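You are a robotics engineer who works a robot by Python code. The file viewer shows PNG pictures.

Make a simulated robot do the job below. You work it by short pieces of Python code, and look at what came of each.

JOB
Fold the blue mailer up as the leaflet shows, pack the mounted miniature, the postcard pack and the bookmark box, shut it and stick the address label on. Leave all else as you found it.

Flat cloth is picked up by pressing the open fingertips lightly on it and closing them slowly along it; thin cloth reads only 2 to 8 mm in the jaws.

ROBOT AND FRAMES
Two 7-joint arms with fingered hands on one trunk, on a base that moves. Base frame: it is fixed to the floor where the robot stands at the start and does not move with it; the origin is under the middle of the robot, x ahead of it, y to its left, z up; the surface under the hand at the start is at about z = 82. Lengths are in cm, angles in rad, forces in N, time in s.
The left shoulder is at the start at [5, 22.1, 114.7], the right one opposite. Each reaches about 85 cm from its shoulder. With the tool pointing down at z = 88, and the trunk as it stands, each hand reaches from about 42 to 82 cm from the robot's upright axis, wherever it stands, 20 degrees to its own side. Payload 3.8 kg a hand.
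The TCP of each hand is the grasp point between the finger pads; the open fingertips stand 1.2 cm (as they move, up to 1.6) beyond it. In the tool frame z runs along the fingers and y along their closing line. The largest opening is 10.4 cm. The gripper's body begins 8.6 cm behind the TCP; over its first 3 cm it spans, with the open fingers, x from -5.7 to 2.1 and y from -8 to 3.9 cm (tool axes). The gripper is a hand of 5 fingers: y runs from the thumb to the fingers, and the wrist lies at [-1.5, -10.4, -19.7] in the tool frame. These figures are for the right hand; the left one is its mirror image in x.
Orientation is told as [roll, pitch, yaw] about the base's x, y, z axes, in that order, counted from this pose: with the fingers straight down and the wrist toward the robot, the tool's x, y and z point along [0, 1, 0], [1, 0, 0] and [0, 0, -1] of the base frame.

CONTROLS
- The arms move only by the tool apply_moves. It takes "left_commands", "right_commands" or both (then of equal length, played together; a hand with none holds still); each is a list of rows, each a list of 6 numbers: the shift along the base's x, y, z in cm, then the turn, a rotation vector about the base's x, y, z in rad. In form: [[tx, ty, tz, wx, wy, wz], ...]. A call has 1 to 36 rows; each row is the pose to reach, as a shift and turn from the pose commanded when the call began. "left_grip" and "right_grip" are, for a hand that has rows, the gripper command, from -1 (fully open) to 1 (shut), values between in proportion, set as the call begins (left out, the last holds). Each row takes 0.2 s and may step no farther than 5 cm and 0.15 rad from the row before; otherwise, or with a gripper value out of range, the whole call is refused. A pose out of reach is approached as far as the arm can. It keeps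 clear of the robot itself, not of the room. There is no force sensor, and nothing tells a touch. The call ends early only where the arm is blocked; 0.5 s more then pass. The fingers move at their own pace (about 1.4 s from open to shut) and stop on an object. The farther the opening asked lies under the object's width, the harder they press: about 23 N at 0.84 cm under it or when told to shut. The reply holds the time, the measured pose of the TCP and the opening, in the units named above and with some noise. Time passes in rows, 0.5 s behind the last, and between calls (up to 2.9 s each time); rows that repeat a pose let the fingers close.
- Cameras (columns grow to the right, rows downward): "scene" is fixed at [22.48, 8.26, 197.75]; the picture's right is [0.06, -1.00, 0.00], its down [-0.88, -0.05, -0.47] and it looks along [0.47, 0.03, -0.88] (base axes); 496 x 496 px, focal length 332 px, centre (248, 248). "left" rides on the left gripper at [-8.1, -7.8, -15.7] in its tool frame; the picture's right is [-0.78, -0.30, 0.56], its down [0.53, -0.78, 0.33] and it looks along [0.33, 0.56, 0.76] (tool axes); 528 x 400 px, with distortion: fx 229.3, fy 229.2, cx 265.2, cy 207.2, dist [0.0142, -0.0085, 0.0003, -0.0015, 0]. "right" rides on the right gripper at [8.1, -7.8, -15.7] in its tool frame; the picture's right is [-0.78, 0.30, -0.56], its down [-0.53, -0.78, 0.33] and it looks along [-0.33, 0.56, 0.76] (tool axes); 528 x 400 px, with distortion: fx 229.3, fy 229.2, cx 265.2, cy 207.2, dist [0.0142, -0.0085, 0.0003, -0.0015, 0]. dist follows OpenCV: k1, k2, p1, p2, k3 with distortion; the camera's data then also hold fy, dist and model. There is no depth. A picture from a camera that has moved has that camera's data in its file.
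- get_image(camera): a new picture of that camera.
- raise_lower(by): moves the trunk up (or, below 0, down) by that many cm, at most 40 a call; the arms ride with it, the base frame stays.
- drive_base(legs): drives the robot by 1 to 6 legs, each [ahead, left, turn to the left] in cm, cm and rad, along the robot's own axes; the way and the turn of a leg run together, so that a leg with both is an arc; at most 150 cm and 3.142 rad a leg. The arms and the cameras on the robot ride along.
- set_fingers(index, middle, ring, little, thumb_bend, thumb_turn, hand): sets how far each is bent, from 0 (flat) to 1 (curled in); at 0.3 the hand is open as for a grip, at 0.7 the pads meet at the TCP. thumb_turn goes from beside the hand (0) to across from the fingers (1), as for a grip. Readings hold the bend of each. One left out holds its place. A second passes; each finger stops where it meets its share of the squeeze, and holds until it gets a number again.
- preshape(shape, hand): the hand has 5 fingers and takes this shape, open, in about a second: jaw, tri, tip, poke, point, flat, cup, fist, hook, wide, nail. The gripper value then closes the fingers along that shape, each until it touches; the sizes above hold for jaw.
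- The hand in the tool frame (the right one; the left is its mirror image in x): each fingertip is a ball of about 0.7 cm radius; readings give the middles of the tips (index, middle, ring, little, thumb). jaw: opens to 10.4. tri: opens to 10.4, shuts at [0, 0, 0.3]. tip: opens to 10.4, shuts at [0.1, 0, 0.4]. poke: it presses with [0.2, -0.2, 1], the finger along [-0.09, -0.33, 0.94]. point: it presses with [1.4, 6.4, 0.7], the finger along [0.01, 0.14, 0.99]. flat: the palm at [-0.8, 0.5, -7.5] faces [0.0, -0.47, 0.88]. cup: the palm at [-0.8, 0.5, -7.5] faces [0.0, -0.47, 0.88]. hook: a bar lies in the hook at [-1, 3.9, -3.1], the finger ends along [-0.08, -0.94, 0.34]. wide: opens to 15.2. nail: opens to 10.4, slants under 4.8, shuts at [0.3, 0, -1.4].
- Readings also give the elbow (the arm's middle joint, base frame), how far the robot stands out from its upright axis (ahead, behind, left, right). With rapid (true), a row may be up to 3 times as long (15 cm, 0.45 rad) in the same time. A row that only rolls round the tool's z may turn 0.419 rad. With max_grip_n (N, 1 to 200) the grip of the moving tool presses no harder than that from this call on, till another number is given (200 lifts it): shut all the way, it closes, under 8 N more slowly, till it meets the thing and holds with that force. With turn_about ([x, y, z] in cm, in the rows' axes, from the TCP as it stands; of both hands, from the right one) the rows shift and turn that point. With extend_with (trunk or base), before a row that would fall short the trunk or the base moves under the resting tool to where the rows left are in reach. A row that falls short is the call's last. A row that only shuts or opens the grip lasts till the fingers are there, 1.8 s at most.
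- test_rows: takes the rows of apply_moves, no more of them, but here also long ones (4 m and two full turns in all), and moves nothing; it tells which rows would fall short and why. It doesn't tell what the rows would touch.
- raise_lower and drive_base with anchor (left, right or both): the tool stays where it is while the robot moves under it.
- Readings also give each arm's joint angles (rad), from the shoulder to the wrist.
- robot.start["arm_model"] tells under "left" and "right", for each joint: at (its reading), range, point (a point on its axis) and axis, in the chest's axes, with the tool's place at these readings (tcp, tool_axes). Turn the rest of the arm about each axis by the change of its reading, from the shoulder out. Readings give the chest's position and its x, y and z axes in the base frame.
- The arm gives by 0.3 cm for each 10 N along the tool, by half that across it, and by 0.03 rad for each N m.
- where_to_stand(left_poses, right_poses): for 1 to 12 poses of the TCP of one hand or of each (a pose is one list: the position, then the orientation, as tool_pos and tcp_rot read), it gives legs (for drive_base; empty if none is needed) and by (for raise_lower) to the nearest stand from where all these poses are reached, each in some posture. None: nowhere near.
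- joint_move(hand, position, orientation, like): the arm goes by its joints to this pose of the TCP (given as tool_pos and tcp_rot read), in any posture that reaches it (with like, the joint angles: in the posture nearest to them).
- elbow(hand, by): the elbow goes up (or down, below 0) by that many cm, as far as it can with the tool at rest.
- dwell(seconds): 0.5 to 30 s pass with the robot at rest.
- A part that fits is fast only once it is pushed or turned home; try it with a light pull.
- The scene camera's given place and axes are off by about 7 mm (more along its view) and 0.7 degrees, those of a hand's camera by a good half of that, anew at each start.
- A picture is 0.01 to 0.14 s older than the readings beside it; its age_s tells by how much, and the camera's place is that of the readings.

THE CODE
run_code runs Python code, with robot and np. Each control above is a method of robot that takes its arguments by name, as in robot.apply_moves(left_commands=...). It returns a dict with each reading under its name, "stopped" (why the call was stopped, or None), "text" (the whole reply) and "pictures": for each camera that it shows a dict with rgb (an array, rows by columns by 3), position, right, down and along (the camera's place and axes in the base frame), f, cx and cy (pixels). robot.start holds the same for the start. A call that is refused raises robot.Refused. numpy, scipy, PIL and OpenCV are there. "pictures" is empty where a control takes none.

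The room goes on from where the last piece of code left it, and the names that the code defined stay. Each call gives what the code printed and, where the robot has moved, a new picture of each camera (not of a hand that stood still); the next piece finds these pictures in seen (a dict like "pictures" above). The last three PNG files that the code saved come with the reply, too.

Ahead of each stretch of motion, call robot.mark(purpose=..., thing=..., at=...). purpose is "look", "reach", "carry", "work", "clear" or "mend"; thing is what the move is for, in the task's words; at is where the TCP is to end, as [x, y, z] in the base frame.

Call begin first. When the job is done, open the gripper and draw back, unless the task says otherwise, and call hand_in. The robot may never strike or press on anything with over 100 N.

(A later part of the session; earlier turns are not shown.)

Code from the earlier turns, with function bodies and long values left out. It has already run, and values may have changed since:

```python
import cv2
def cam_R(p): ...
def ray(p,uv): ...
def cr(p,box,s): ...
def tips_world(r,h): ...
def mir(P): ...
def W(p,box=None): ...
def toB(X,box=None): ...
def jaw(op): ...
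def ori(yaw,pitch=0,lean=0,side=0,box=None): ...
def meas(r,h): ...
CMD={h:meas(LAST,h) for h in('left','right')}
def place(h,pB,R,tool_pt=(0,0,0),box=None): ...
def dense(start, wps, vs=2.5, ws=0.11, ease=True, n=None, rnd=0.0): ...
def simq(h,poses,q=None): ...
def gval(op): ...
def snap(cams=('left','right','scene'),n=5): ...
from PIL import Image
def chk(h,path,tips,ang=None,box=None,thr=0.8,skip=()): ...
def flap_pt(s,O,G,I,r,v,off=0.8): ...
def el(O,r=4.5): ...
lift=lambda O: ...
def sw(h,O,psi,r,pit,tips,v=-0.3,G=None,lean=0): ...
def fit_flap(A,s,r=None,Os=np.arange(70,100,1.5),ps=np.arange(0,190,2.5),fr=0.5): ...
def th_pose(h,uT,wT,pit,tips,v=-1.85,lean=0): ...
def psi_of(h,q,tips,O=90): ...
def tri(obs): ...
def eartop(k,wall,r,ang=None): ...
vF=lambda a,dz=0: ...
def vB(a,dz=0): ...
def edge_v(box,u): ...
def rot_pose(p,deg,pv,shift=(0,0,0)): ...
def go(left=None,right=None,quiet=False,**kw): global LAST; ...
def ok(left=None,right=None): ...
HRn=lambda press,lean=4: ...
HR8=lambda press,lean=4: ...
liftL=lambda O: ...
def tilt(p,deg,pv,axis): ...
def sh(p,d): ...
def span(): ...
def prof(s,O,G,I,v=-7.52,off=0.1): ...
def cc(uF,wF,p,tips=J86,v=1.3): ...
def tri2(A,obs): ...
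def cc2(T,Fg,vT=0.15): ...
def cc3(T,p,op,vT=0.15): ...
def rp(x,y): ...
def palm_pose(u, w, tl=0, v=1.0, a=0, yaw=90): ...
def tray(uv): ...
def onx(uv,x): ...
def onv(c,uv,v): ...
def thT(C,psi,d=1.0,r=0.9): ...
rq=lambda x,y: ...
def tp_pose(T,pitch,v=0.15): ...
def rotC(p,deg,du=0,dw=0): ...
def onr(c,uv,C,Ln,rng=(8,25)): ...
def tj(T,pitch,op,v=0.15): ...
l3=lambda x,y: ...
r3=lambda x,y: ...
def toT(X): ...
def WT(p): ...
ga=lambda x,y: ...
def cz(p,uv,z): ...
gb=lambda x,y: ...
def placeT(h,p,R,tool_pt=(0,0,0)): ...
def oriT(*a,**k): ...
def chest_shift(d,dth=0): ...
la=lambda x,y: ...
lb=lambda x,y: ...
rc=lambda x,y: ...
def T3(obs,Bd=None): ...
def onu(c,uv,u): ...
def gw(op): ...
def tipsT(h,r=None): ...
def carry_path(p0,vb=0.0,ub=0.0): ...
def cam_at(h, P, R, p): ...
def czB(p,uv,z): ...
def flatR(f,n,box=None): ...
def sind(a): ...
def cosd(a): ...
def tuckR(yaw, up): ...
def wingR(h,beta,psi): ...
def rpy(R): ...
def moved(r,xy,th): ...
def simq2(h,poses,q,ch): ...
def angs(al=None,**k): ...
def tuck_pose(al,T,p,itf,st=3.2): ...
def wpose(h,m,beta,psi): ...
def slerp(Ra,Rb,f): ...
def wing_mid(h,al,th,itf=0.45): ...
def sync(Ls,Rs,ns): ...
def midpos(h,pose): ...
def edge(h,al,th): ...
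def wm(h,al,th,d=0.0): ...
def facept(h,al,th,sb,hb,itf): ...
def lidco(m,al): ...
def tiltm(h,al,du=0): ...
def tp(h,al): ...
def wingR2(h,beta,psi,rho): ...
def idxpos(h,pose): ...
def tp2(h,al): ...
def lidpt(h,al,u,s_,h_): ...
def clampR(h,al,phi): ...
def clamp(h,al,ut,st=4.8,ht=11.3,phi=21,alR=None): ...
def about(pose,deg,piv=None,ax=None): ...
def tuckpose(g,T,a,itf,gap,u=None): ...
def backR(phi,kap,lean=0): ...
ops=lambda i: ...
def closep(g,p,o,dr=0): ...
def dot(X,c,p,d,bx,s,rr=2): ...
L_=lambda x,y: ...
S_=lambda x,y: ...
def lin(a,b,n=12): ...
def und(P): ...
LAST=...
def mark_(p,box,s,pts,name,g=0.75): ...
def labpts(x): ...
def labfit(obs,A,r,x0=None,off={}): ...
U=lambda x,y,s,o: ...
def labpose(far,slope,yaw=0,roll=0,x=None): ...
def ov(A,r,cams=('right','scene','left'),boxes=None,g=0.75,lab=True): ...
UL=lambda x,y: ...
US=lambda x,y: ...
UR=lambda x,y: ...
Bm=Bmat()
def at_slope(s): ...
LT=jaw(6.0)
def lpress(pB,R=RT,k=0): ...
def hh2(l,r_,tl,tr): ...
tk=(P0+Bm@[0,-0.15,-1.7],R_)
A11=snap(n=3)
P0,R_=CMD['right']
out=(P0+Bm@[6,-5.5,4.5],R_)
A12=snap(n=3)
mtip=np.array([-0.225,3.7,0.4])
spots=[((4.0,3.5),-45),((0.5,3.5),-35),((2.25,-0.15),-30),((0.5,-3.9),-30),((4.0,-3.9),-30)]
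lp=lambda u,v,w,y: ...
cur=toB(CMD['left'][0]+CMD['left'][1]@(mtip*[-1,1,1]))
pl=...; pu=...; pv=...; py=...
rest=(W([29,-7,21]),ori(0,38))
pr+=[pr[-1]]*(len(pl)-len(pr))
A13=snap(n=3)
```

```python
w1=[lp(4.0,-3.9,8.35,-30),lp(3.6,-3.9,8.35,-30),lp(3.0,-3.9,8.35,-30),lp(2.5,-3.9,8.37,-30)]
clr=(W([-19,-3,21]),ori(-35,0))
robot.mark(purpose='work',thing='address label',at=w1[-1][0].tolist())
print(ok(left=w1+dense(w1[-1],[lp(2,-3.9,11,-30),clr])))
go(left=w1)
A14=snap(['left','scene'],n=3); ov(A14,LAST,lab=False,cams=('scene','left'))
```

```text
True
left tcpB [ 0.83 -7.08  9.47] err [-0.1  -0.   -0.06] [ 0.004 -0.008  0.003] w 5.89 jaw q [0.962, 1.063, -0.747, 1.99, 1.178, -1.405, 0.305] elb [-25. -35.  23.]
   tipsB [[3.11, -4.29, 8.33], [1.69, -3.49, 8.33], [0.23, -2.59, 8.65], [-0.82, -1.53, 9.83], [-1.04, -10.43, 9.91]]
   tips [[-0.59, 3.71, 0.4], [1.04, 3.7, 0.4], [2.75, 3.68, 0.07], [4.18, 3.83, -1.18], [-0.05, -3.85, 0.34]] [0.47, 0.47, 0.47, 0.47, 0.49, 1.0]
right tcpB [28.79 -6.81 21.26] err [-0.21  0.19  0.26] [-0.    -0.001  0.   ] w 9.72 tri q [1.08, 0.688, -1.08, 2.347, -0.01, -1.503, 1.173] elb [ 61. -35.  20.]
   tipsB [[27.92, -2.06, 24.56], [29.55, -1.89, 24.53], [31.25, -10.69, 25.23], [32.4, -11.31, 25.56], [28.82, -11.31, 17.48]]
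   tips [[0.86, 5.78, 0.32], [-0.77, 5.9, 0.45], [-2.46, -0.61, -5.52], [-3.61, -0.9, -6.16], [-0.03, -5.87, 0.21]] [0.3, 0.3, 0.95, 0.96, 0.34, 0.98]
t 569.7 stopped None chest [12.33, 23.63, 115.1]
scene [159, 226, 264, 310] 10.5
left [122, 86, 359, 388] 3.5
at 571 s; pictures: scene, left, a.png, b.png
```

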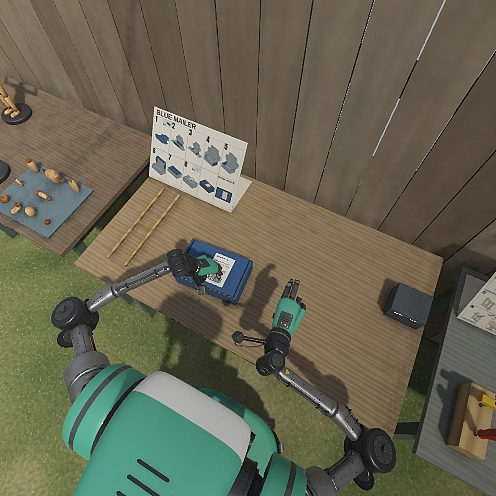

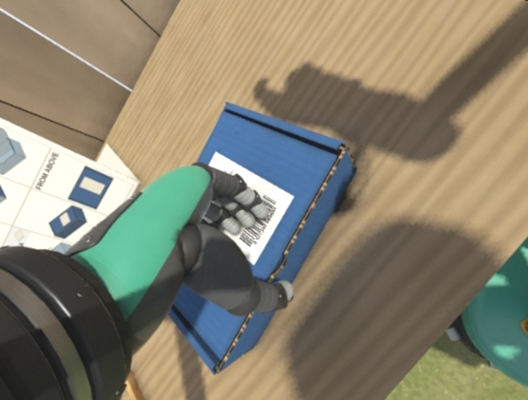

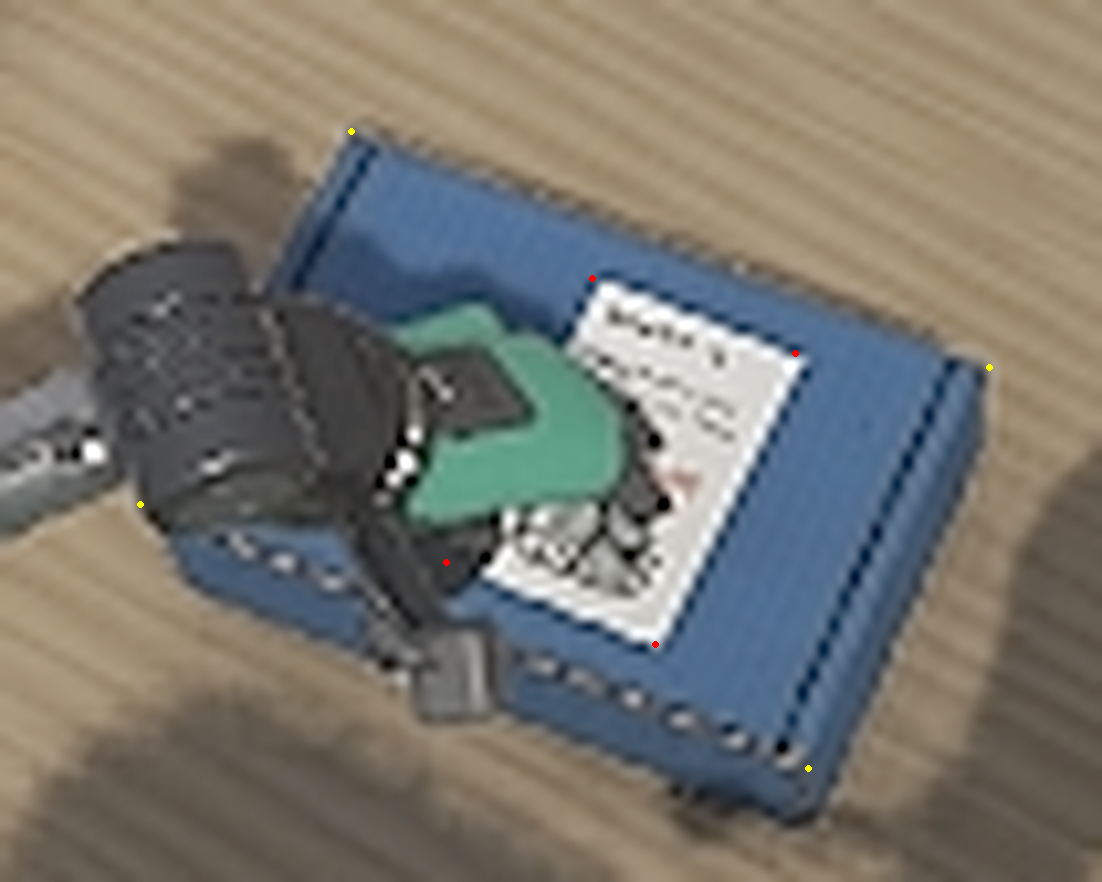

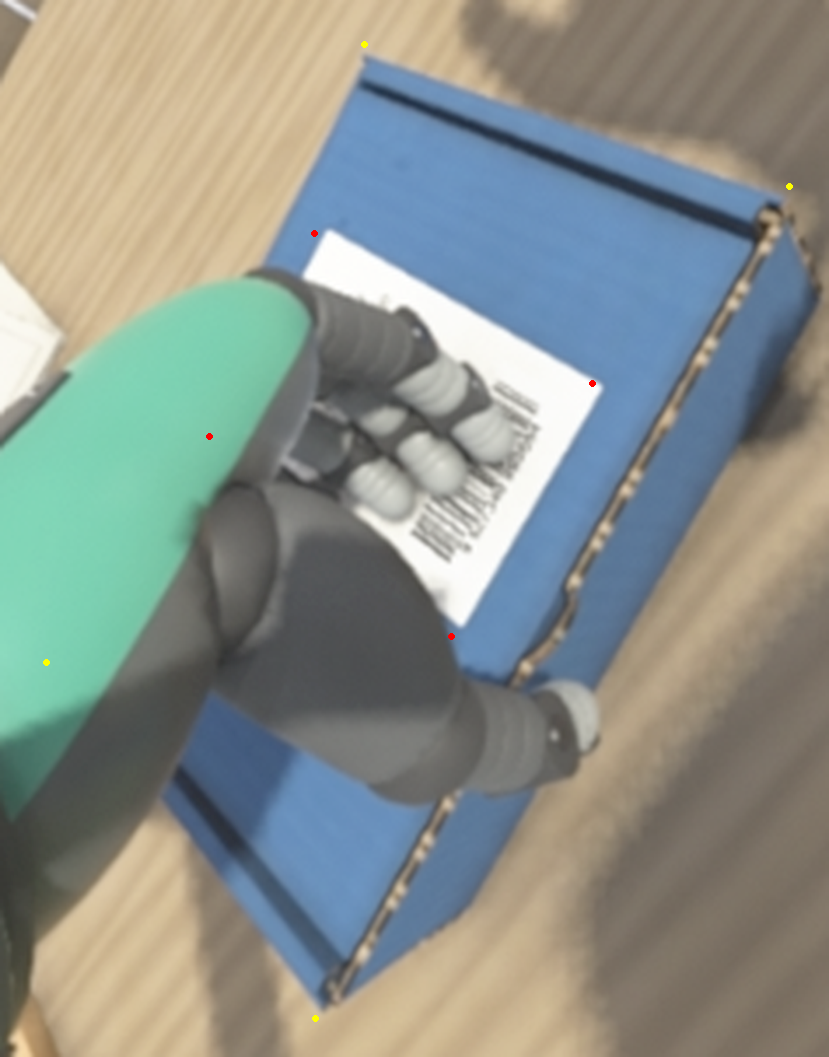

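```python
pl=[lp(2.45,-3.4,9.3,-30),lp(2.3,-1.0,9.3,-30),lp(2.25,-0.15,8.6,-30)]+[lp(2.25,-0.15,7.9,-30)]*4
robot.mark(purpose='work',thing='address label',at=pl[-1][0].tolist())
go(left=pl,quiet=True); e=Bm.T@(meas(LAST,'left')[0]-CMD['left'][0]); print(e.round(2),toB(tips_world(LAST,'left'))[:3].round(2).tolist())
B1=snap(['left','scene'],n=2)
pl=[lp(2.25,-0.15,8.15,-30),lp(2.25,0.25,8.17,-30),lp(2.25,0.75,8.17,-30),lp(2.25,1.1,8.17,-30)]
go(left=pl,quiet=True); e=Bm.T@(meas(LAST,'left')[0]-CMD['left'][0]); print(e.round(2),toB(tips_world(LAST,'left'))[:3].round(2).tolist())
A15=snap(['left','scene','right'],n=3); ov(A15,LAST,lab=False,cams=('scene','left'))
a=cr(A14['scene'],(200,245,260,305),9); b=cr(A15['scene'],(200,245,260,305),9); im=Image.new('RGB',(1080,540)); im.paste(a,(0,0)); im.paste(b,(540,0)); im.save('c.png')
```

```text
[0.09 0.23 0.48] [[3.01, -0.51, 8.47], [1.54, 0.42, 8.48], [0.18, 1.39, 8.77]]
[ 0.13 -0.02  0.44] [[3.01, 0.61, 8.66], [1.68, 1.52, 8.67], [0.22, 2.4, 8.97]]
scene [159, 226, 264, 310] 10.5
left [144, 96, 420, 400] 3.5
at 576 s; pictures: scene, left, a.png, b.png, c.png
```

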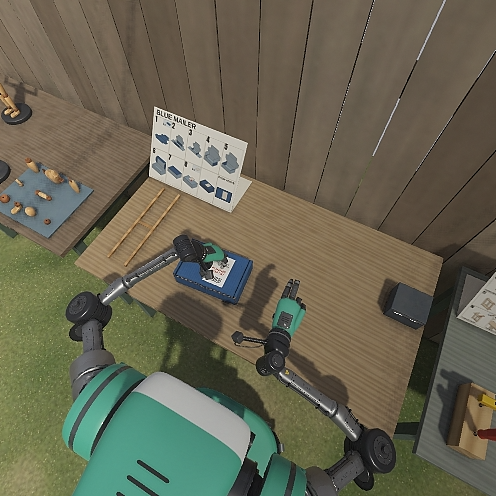

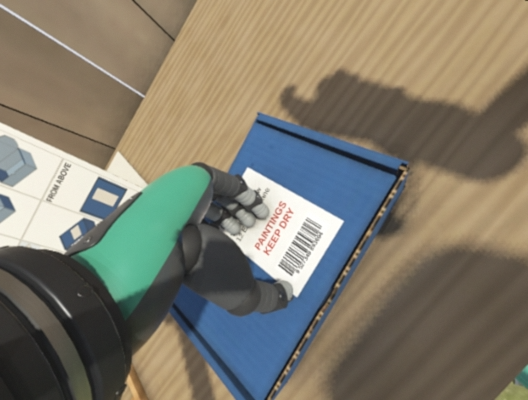

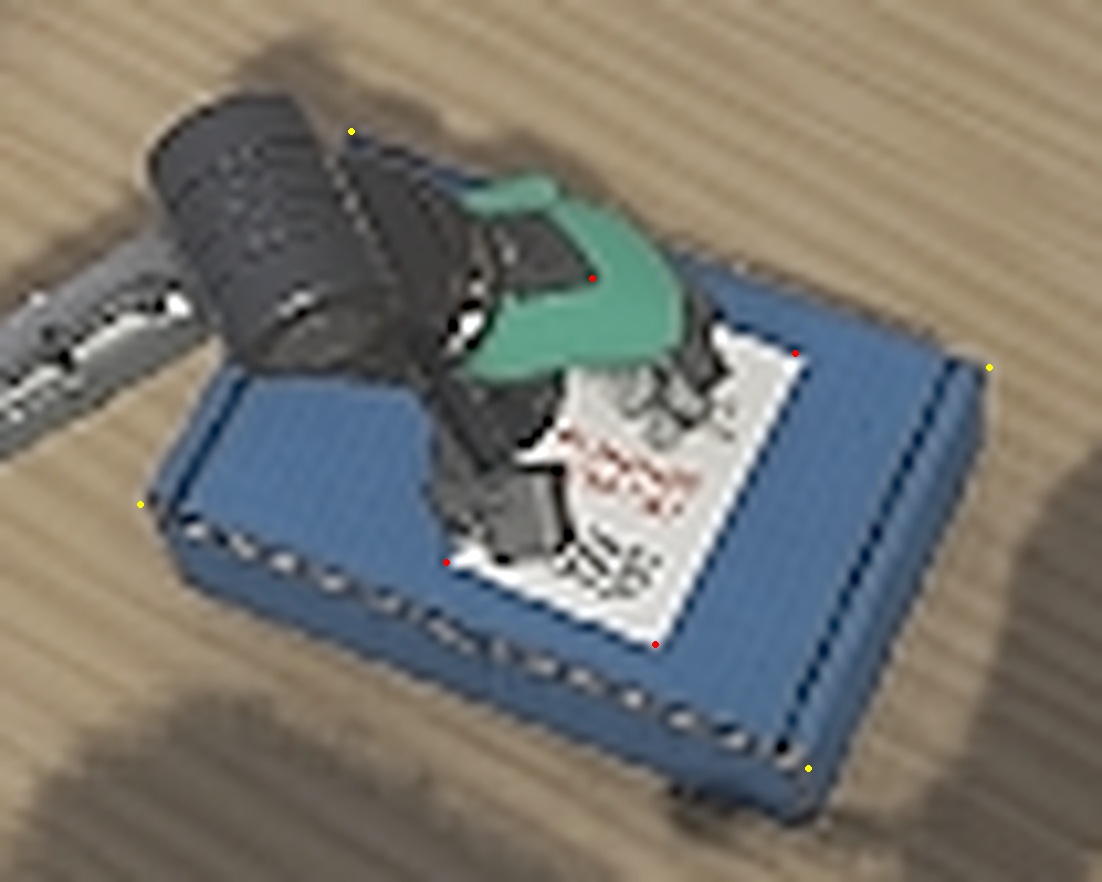

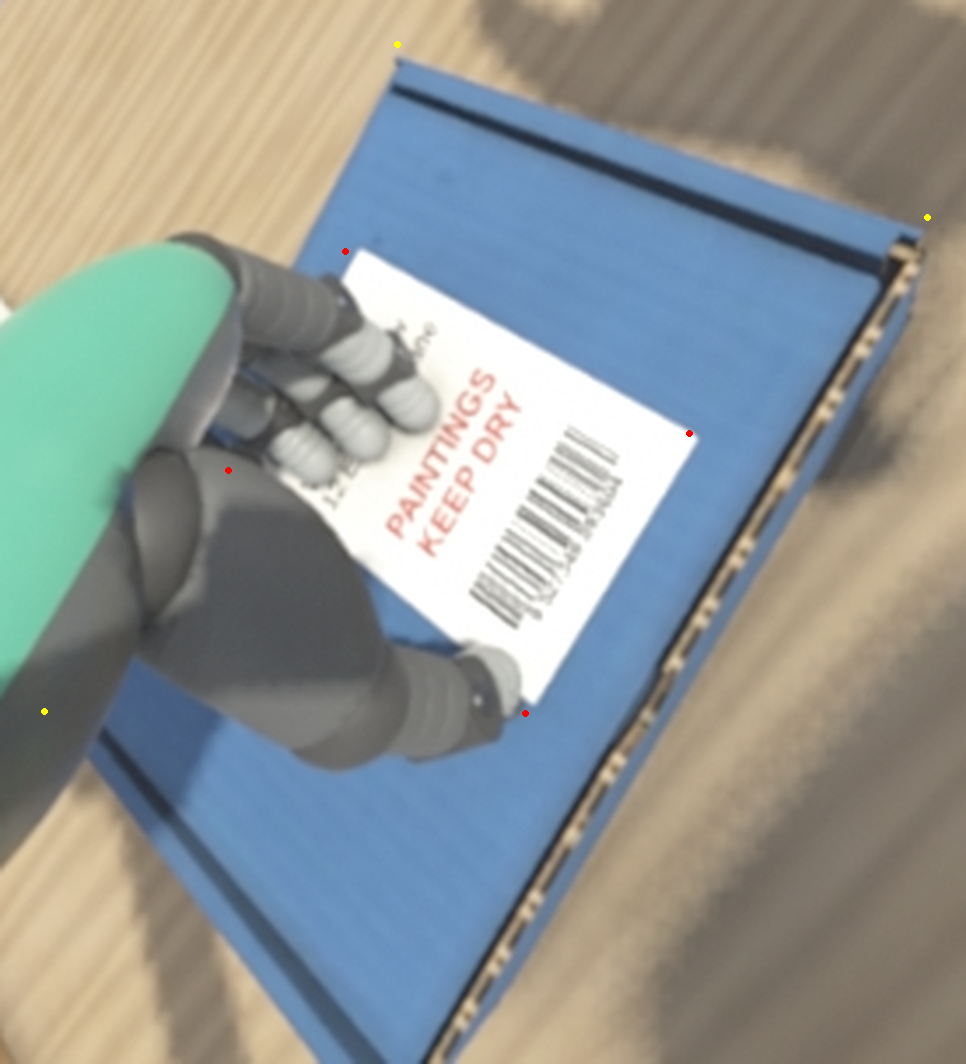

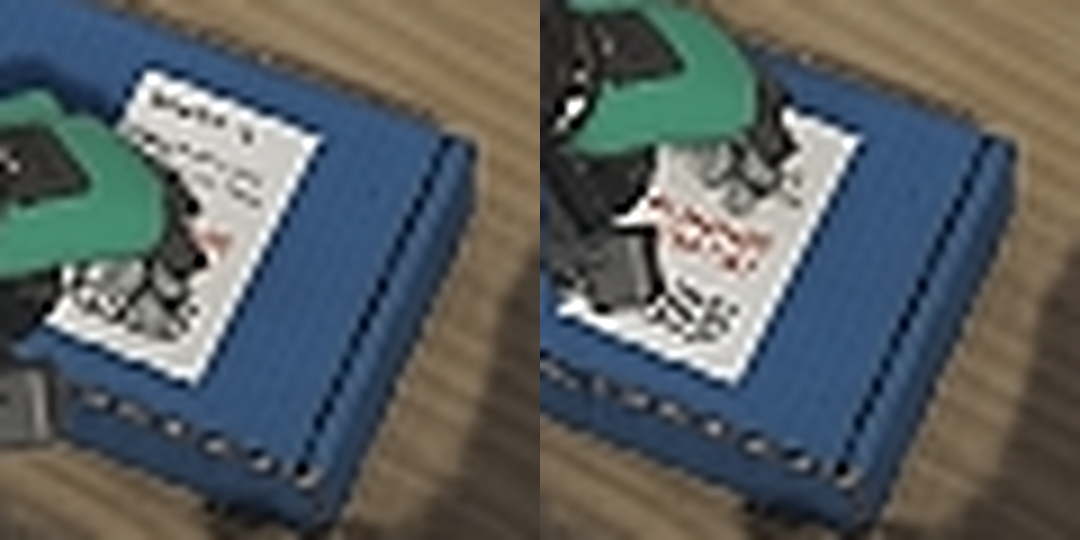

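```python
clr=(W([-19,-3,21]),ori(-35,0))
pl=dense(CMD['left'],[lp(2.1,1.0,11.5,-30)+(1.6,),clr],vs=3)
if ok(left=pl):
    robot.mark(purpose='clear',thing='labelled blue mailer',at=clr[0].tolist())
    go(left=pl[:2],quiet=True) if False else None
    go(left=pl,left_grip=-1)
A16=snap(n=6); ov(A16,LAST,lab=False,cams=('scene','left','right'),boxes={'right':(0,120,140,320)})
```

```text
left tcpB [-19.07  -2.72  20.79] err [-0.07  0.28 -0.21] [ 0.    -0.001  0.004] w 9.54 jaw q [0.925, 1.391, -0.449, 1.609, 1.695, -1.314, -0.387] elb [-30. -41.  30.]
   tipsB [[-15.17, 1.77, 20.62], [-16.56, 2.78, 20.33], [-18.02, 3.63, 20.79], [-19.4, 4.49, 22.67], [-22.44, -7.55, 20.55]]
   tips [[-0.64, 5.92, 0.17], [1.08, 5.95, 0.46], [2.76, 5.82, 0.0], [4.39, 5.74, -1.88], [0.02, -5.89, 0.23]] [0.31, 0.3, 0.3, 0.31, 0.34, 0.97]
right tcpB [28.69 -6.85 21.05] err [-0.31  0.15  0.05] [ 0.002 -0.002  0.001] w 9.72 tri q [1.082, 0.688, -1.079, 2.347, -0.009, -1.504, 1.171] elb [ 61. -35.  20.]
   tipsB [[27.82, -2.1, 24.36], [29.45, -1.93, 24.33], [31.15, -10.73, 25.02], [32.3, -11.35, 25.34], [28.73, -11.34, 17.26]]
   tips [[0.86, 5.78, 0.32], [-0.77, 5.9, 0.45], [-2.46, -0.61, -5.52], [-3.61, -0.9, -6.16], [-0.03, -5.87, 0.21]] [0.3, 0.3, 0.95, 0.96, 0.34, 0.98]
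t 581.1 stopped None chest [12.3, 23.56, 115.18]
scene [159, 226, 264, 310] 10.5
left [272, 45, 488, 250] 5.0
right [0, 120, 140, 320] 5.5
at 585 s; pictures: scene, left, a.png, b.png, c.png
```

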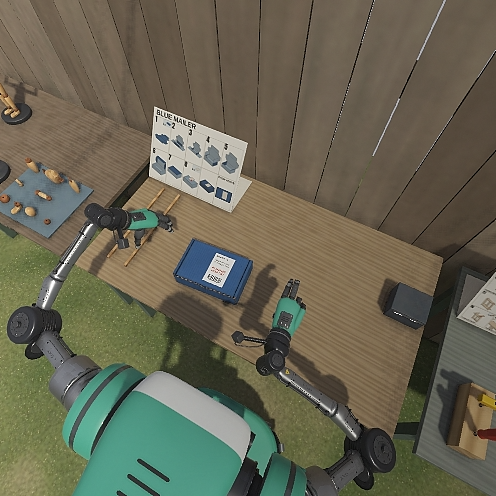

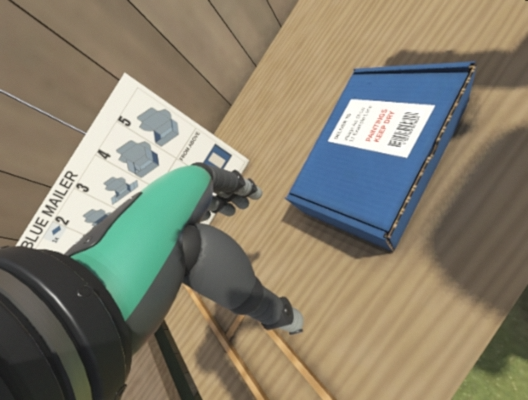

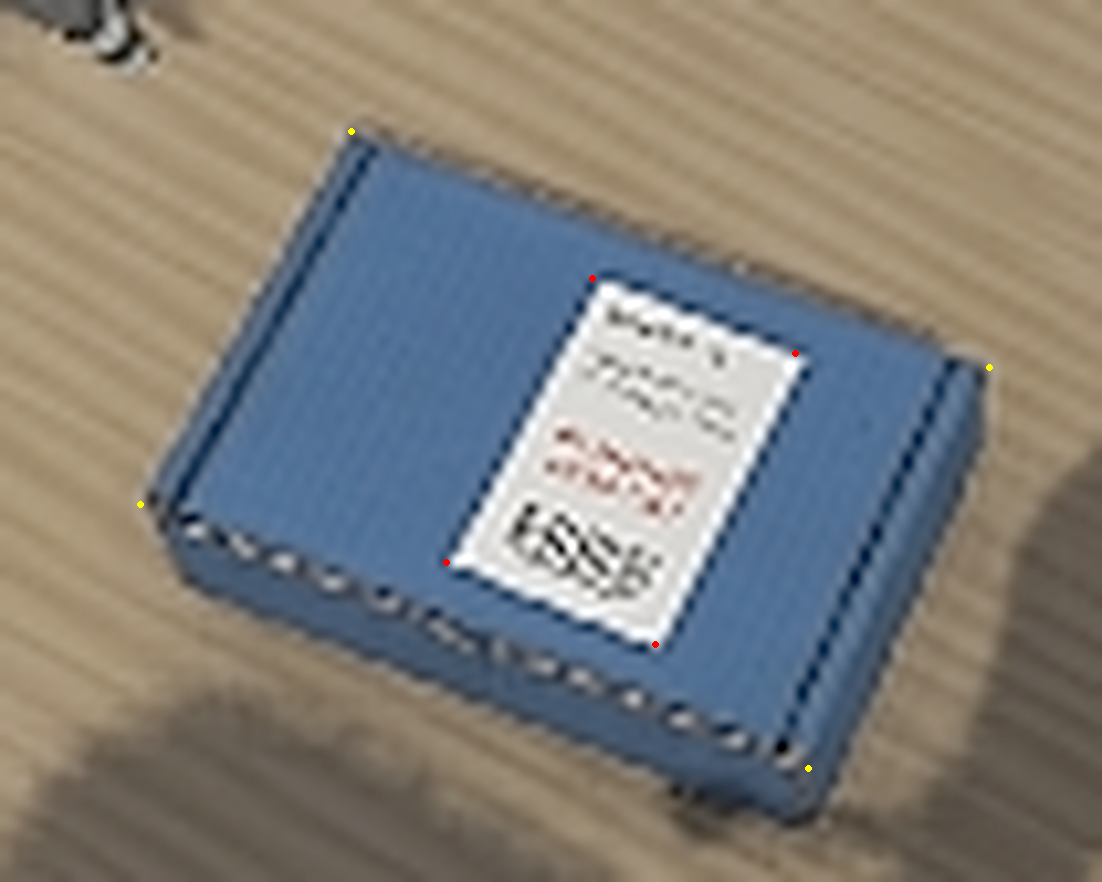

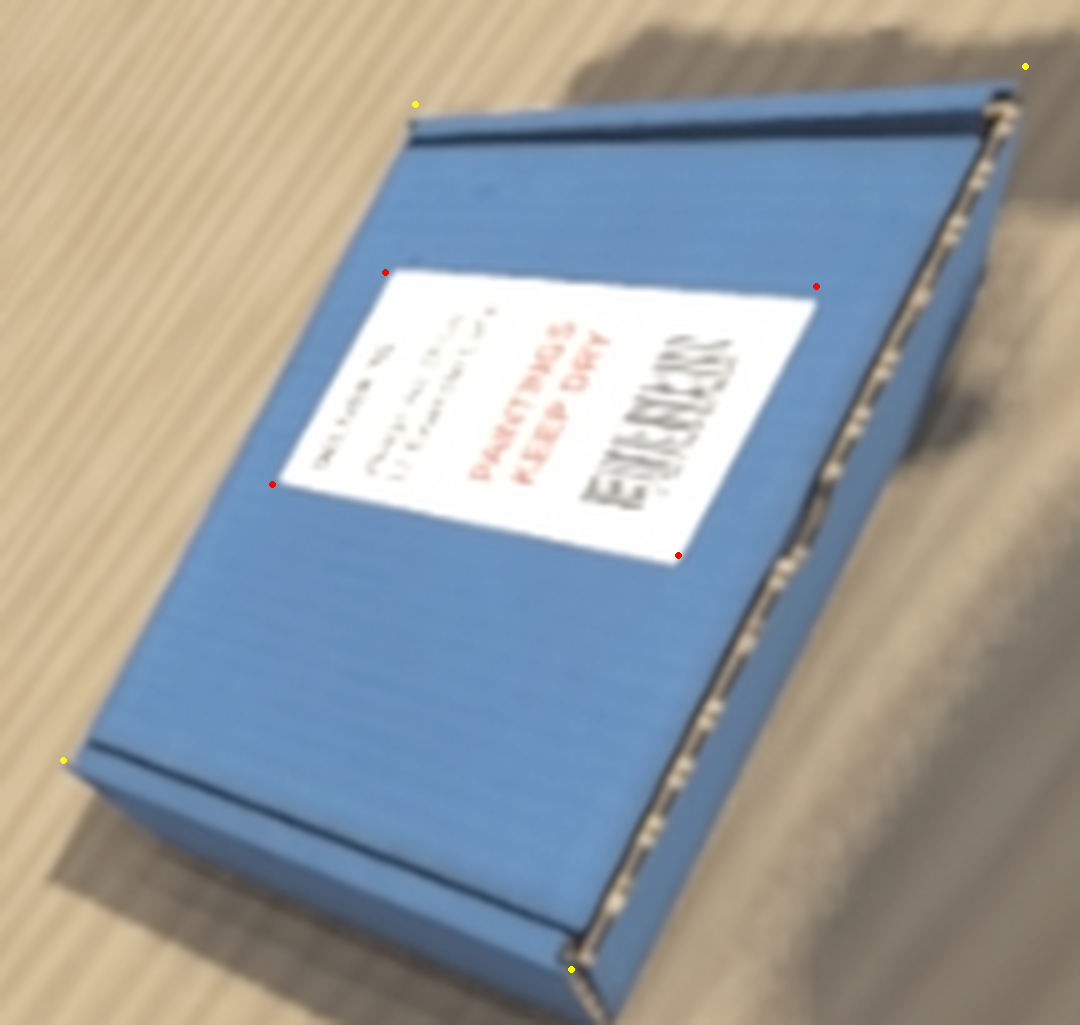

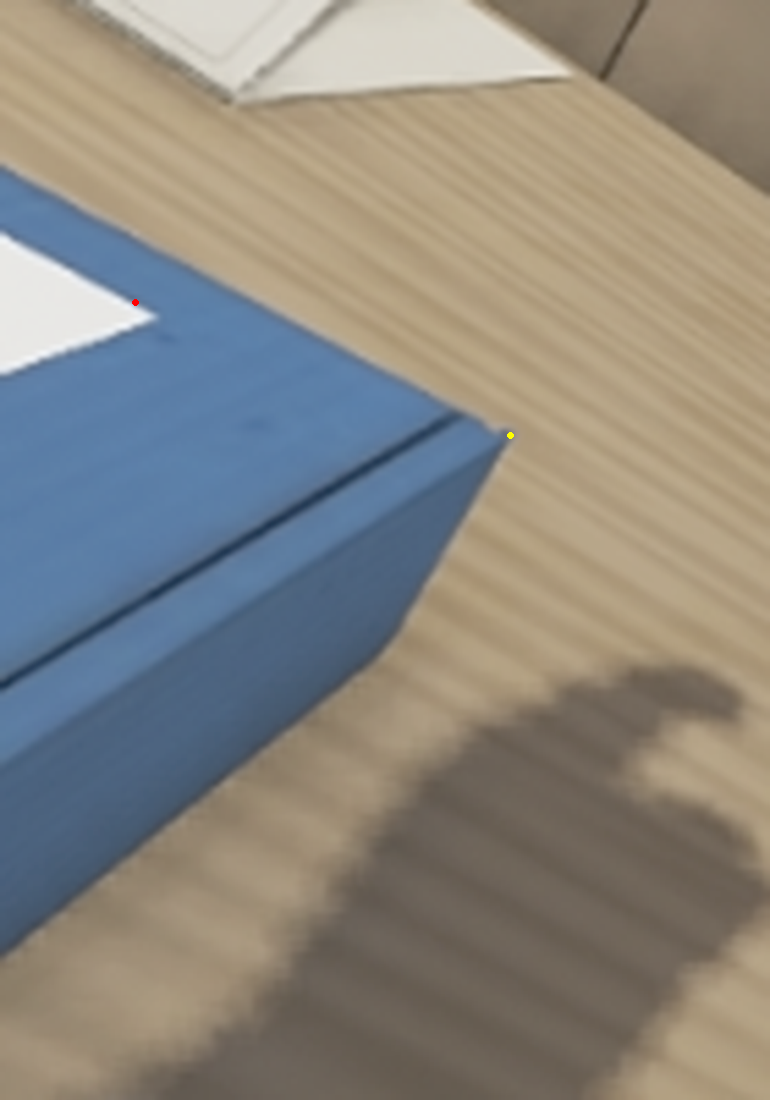

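```python
p=A16['left']; UU=lambda P:np.array(P,float)/5+[272,45]-.5
def und2(P):
    d=ray(p,UU(P))@cam_R(p).T; return np.float32(d[:,:2]/d[:,2:])
H_=cv2.getPerspectiveTransform(und2([(90,742),(410,143),(979,135),(574,930)]),np.float32([(-11.05,7.5),(11.05,7.5),(11.05,-7.5),(-11.05,-7.5)]))
q_=cv2.perspectiveTransform(und2([(279,483),(394,269),(817,300),(676,565)])[None],H_)[0]; print(q_.round(2),'centre',q_.mean(0).round(2),'turn',np.degrees(np.arctan2(*((q_[0]+q_[1]-q_[2]-q_[3])*[-1,1]))).round(1))
s0=robot.start['pictures']['scene']; s1=snap(['scene'],4)['scene']
im=Image.new('RGB',(1488,744)); im.paste(cr(s0,(0,0,496,496),1.5),(0,0)); im.paste(cr(s1,(0,0,496,496),1.5),(744,0)); im.save('a.png')
d=np.abs(s0['rgb'].astype(float)-s1['rgb'].astype(float)).sum(2); Image.fromarray(np.clip(d*2,0,255).astype(np.uint8)).resize((992,992)).save('b.png')
```

```text
[[-1.29  5.8 ]
 [ 6.42  5.77]
 [ 6.19 -5.87]
 [-1.5  -5.77]] centre [ 2.46 -0.02] turn -1.1
at 587 s; pictures: a.png, b.png
```

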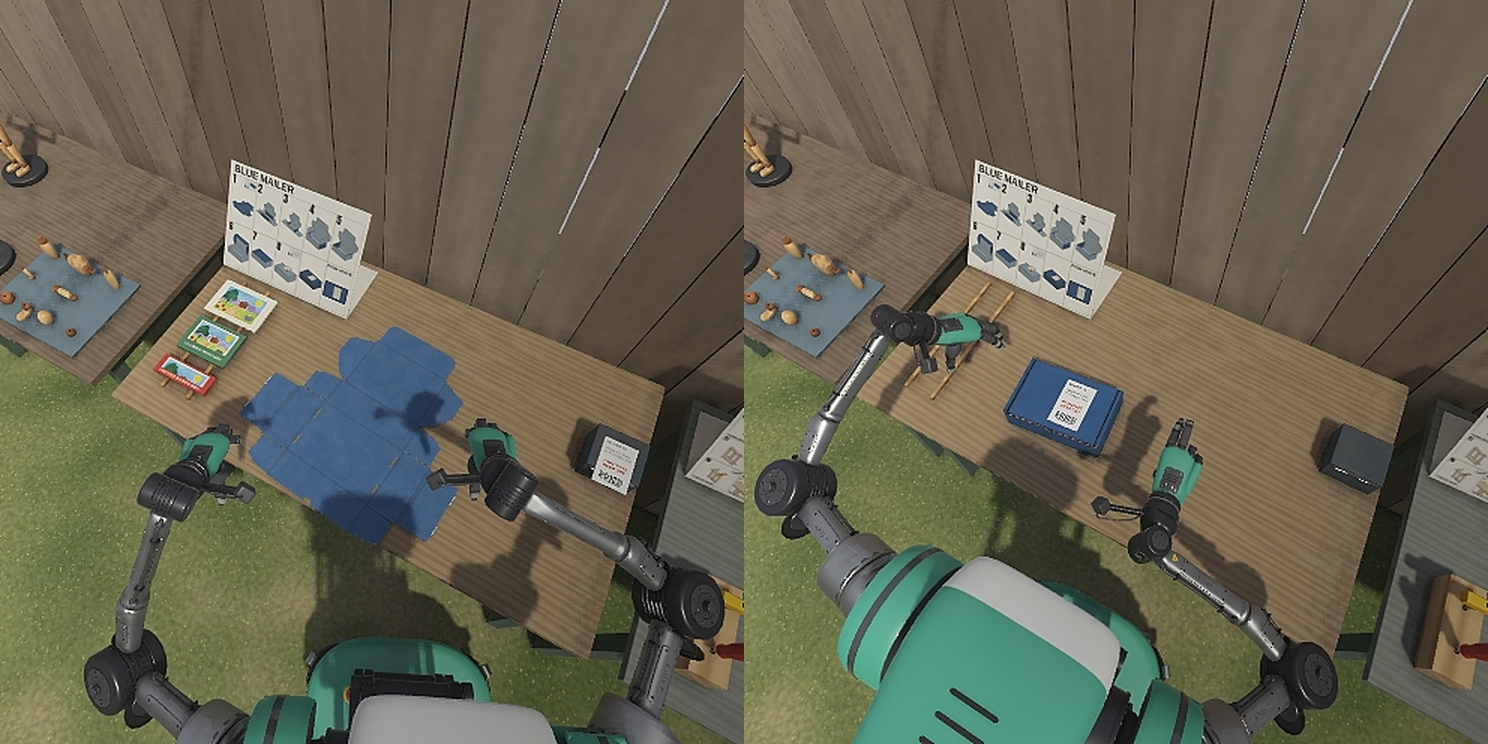

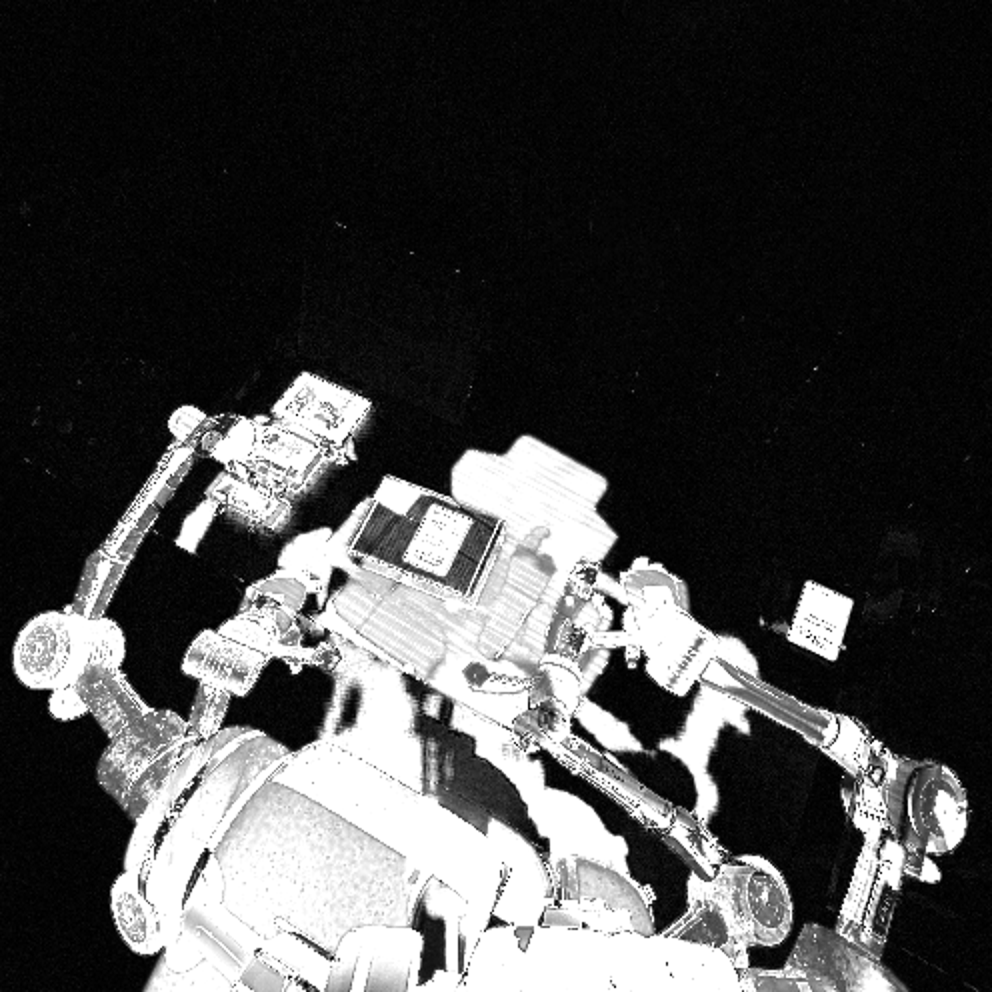

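Request:
hand_in()

```text
Handed in.
```

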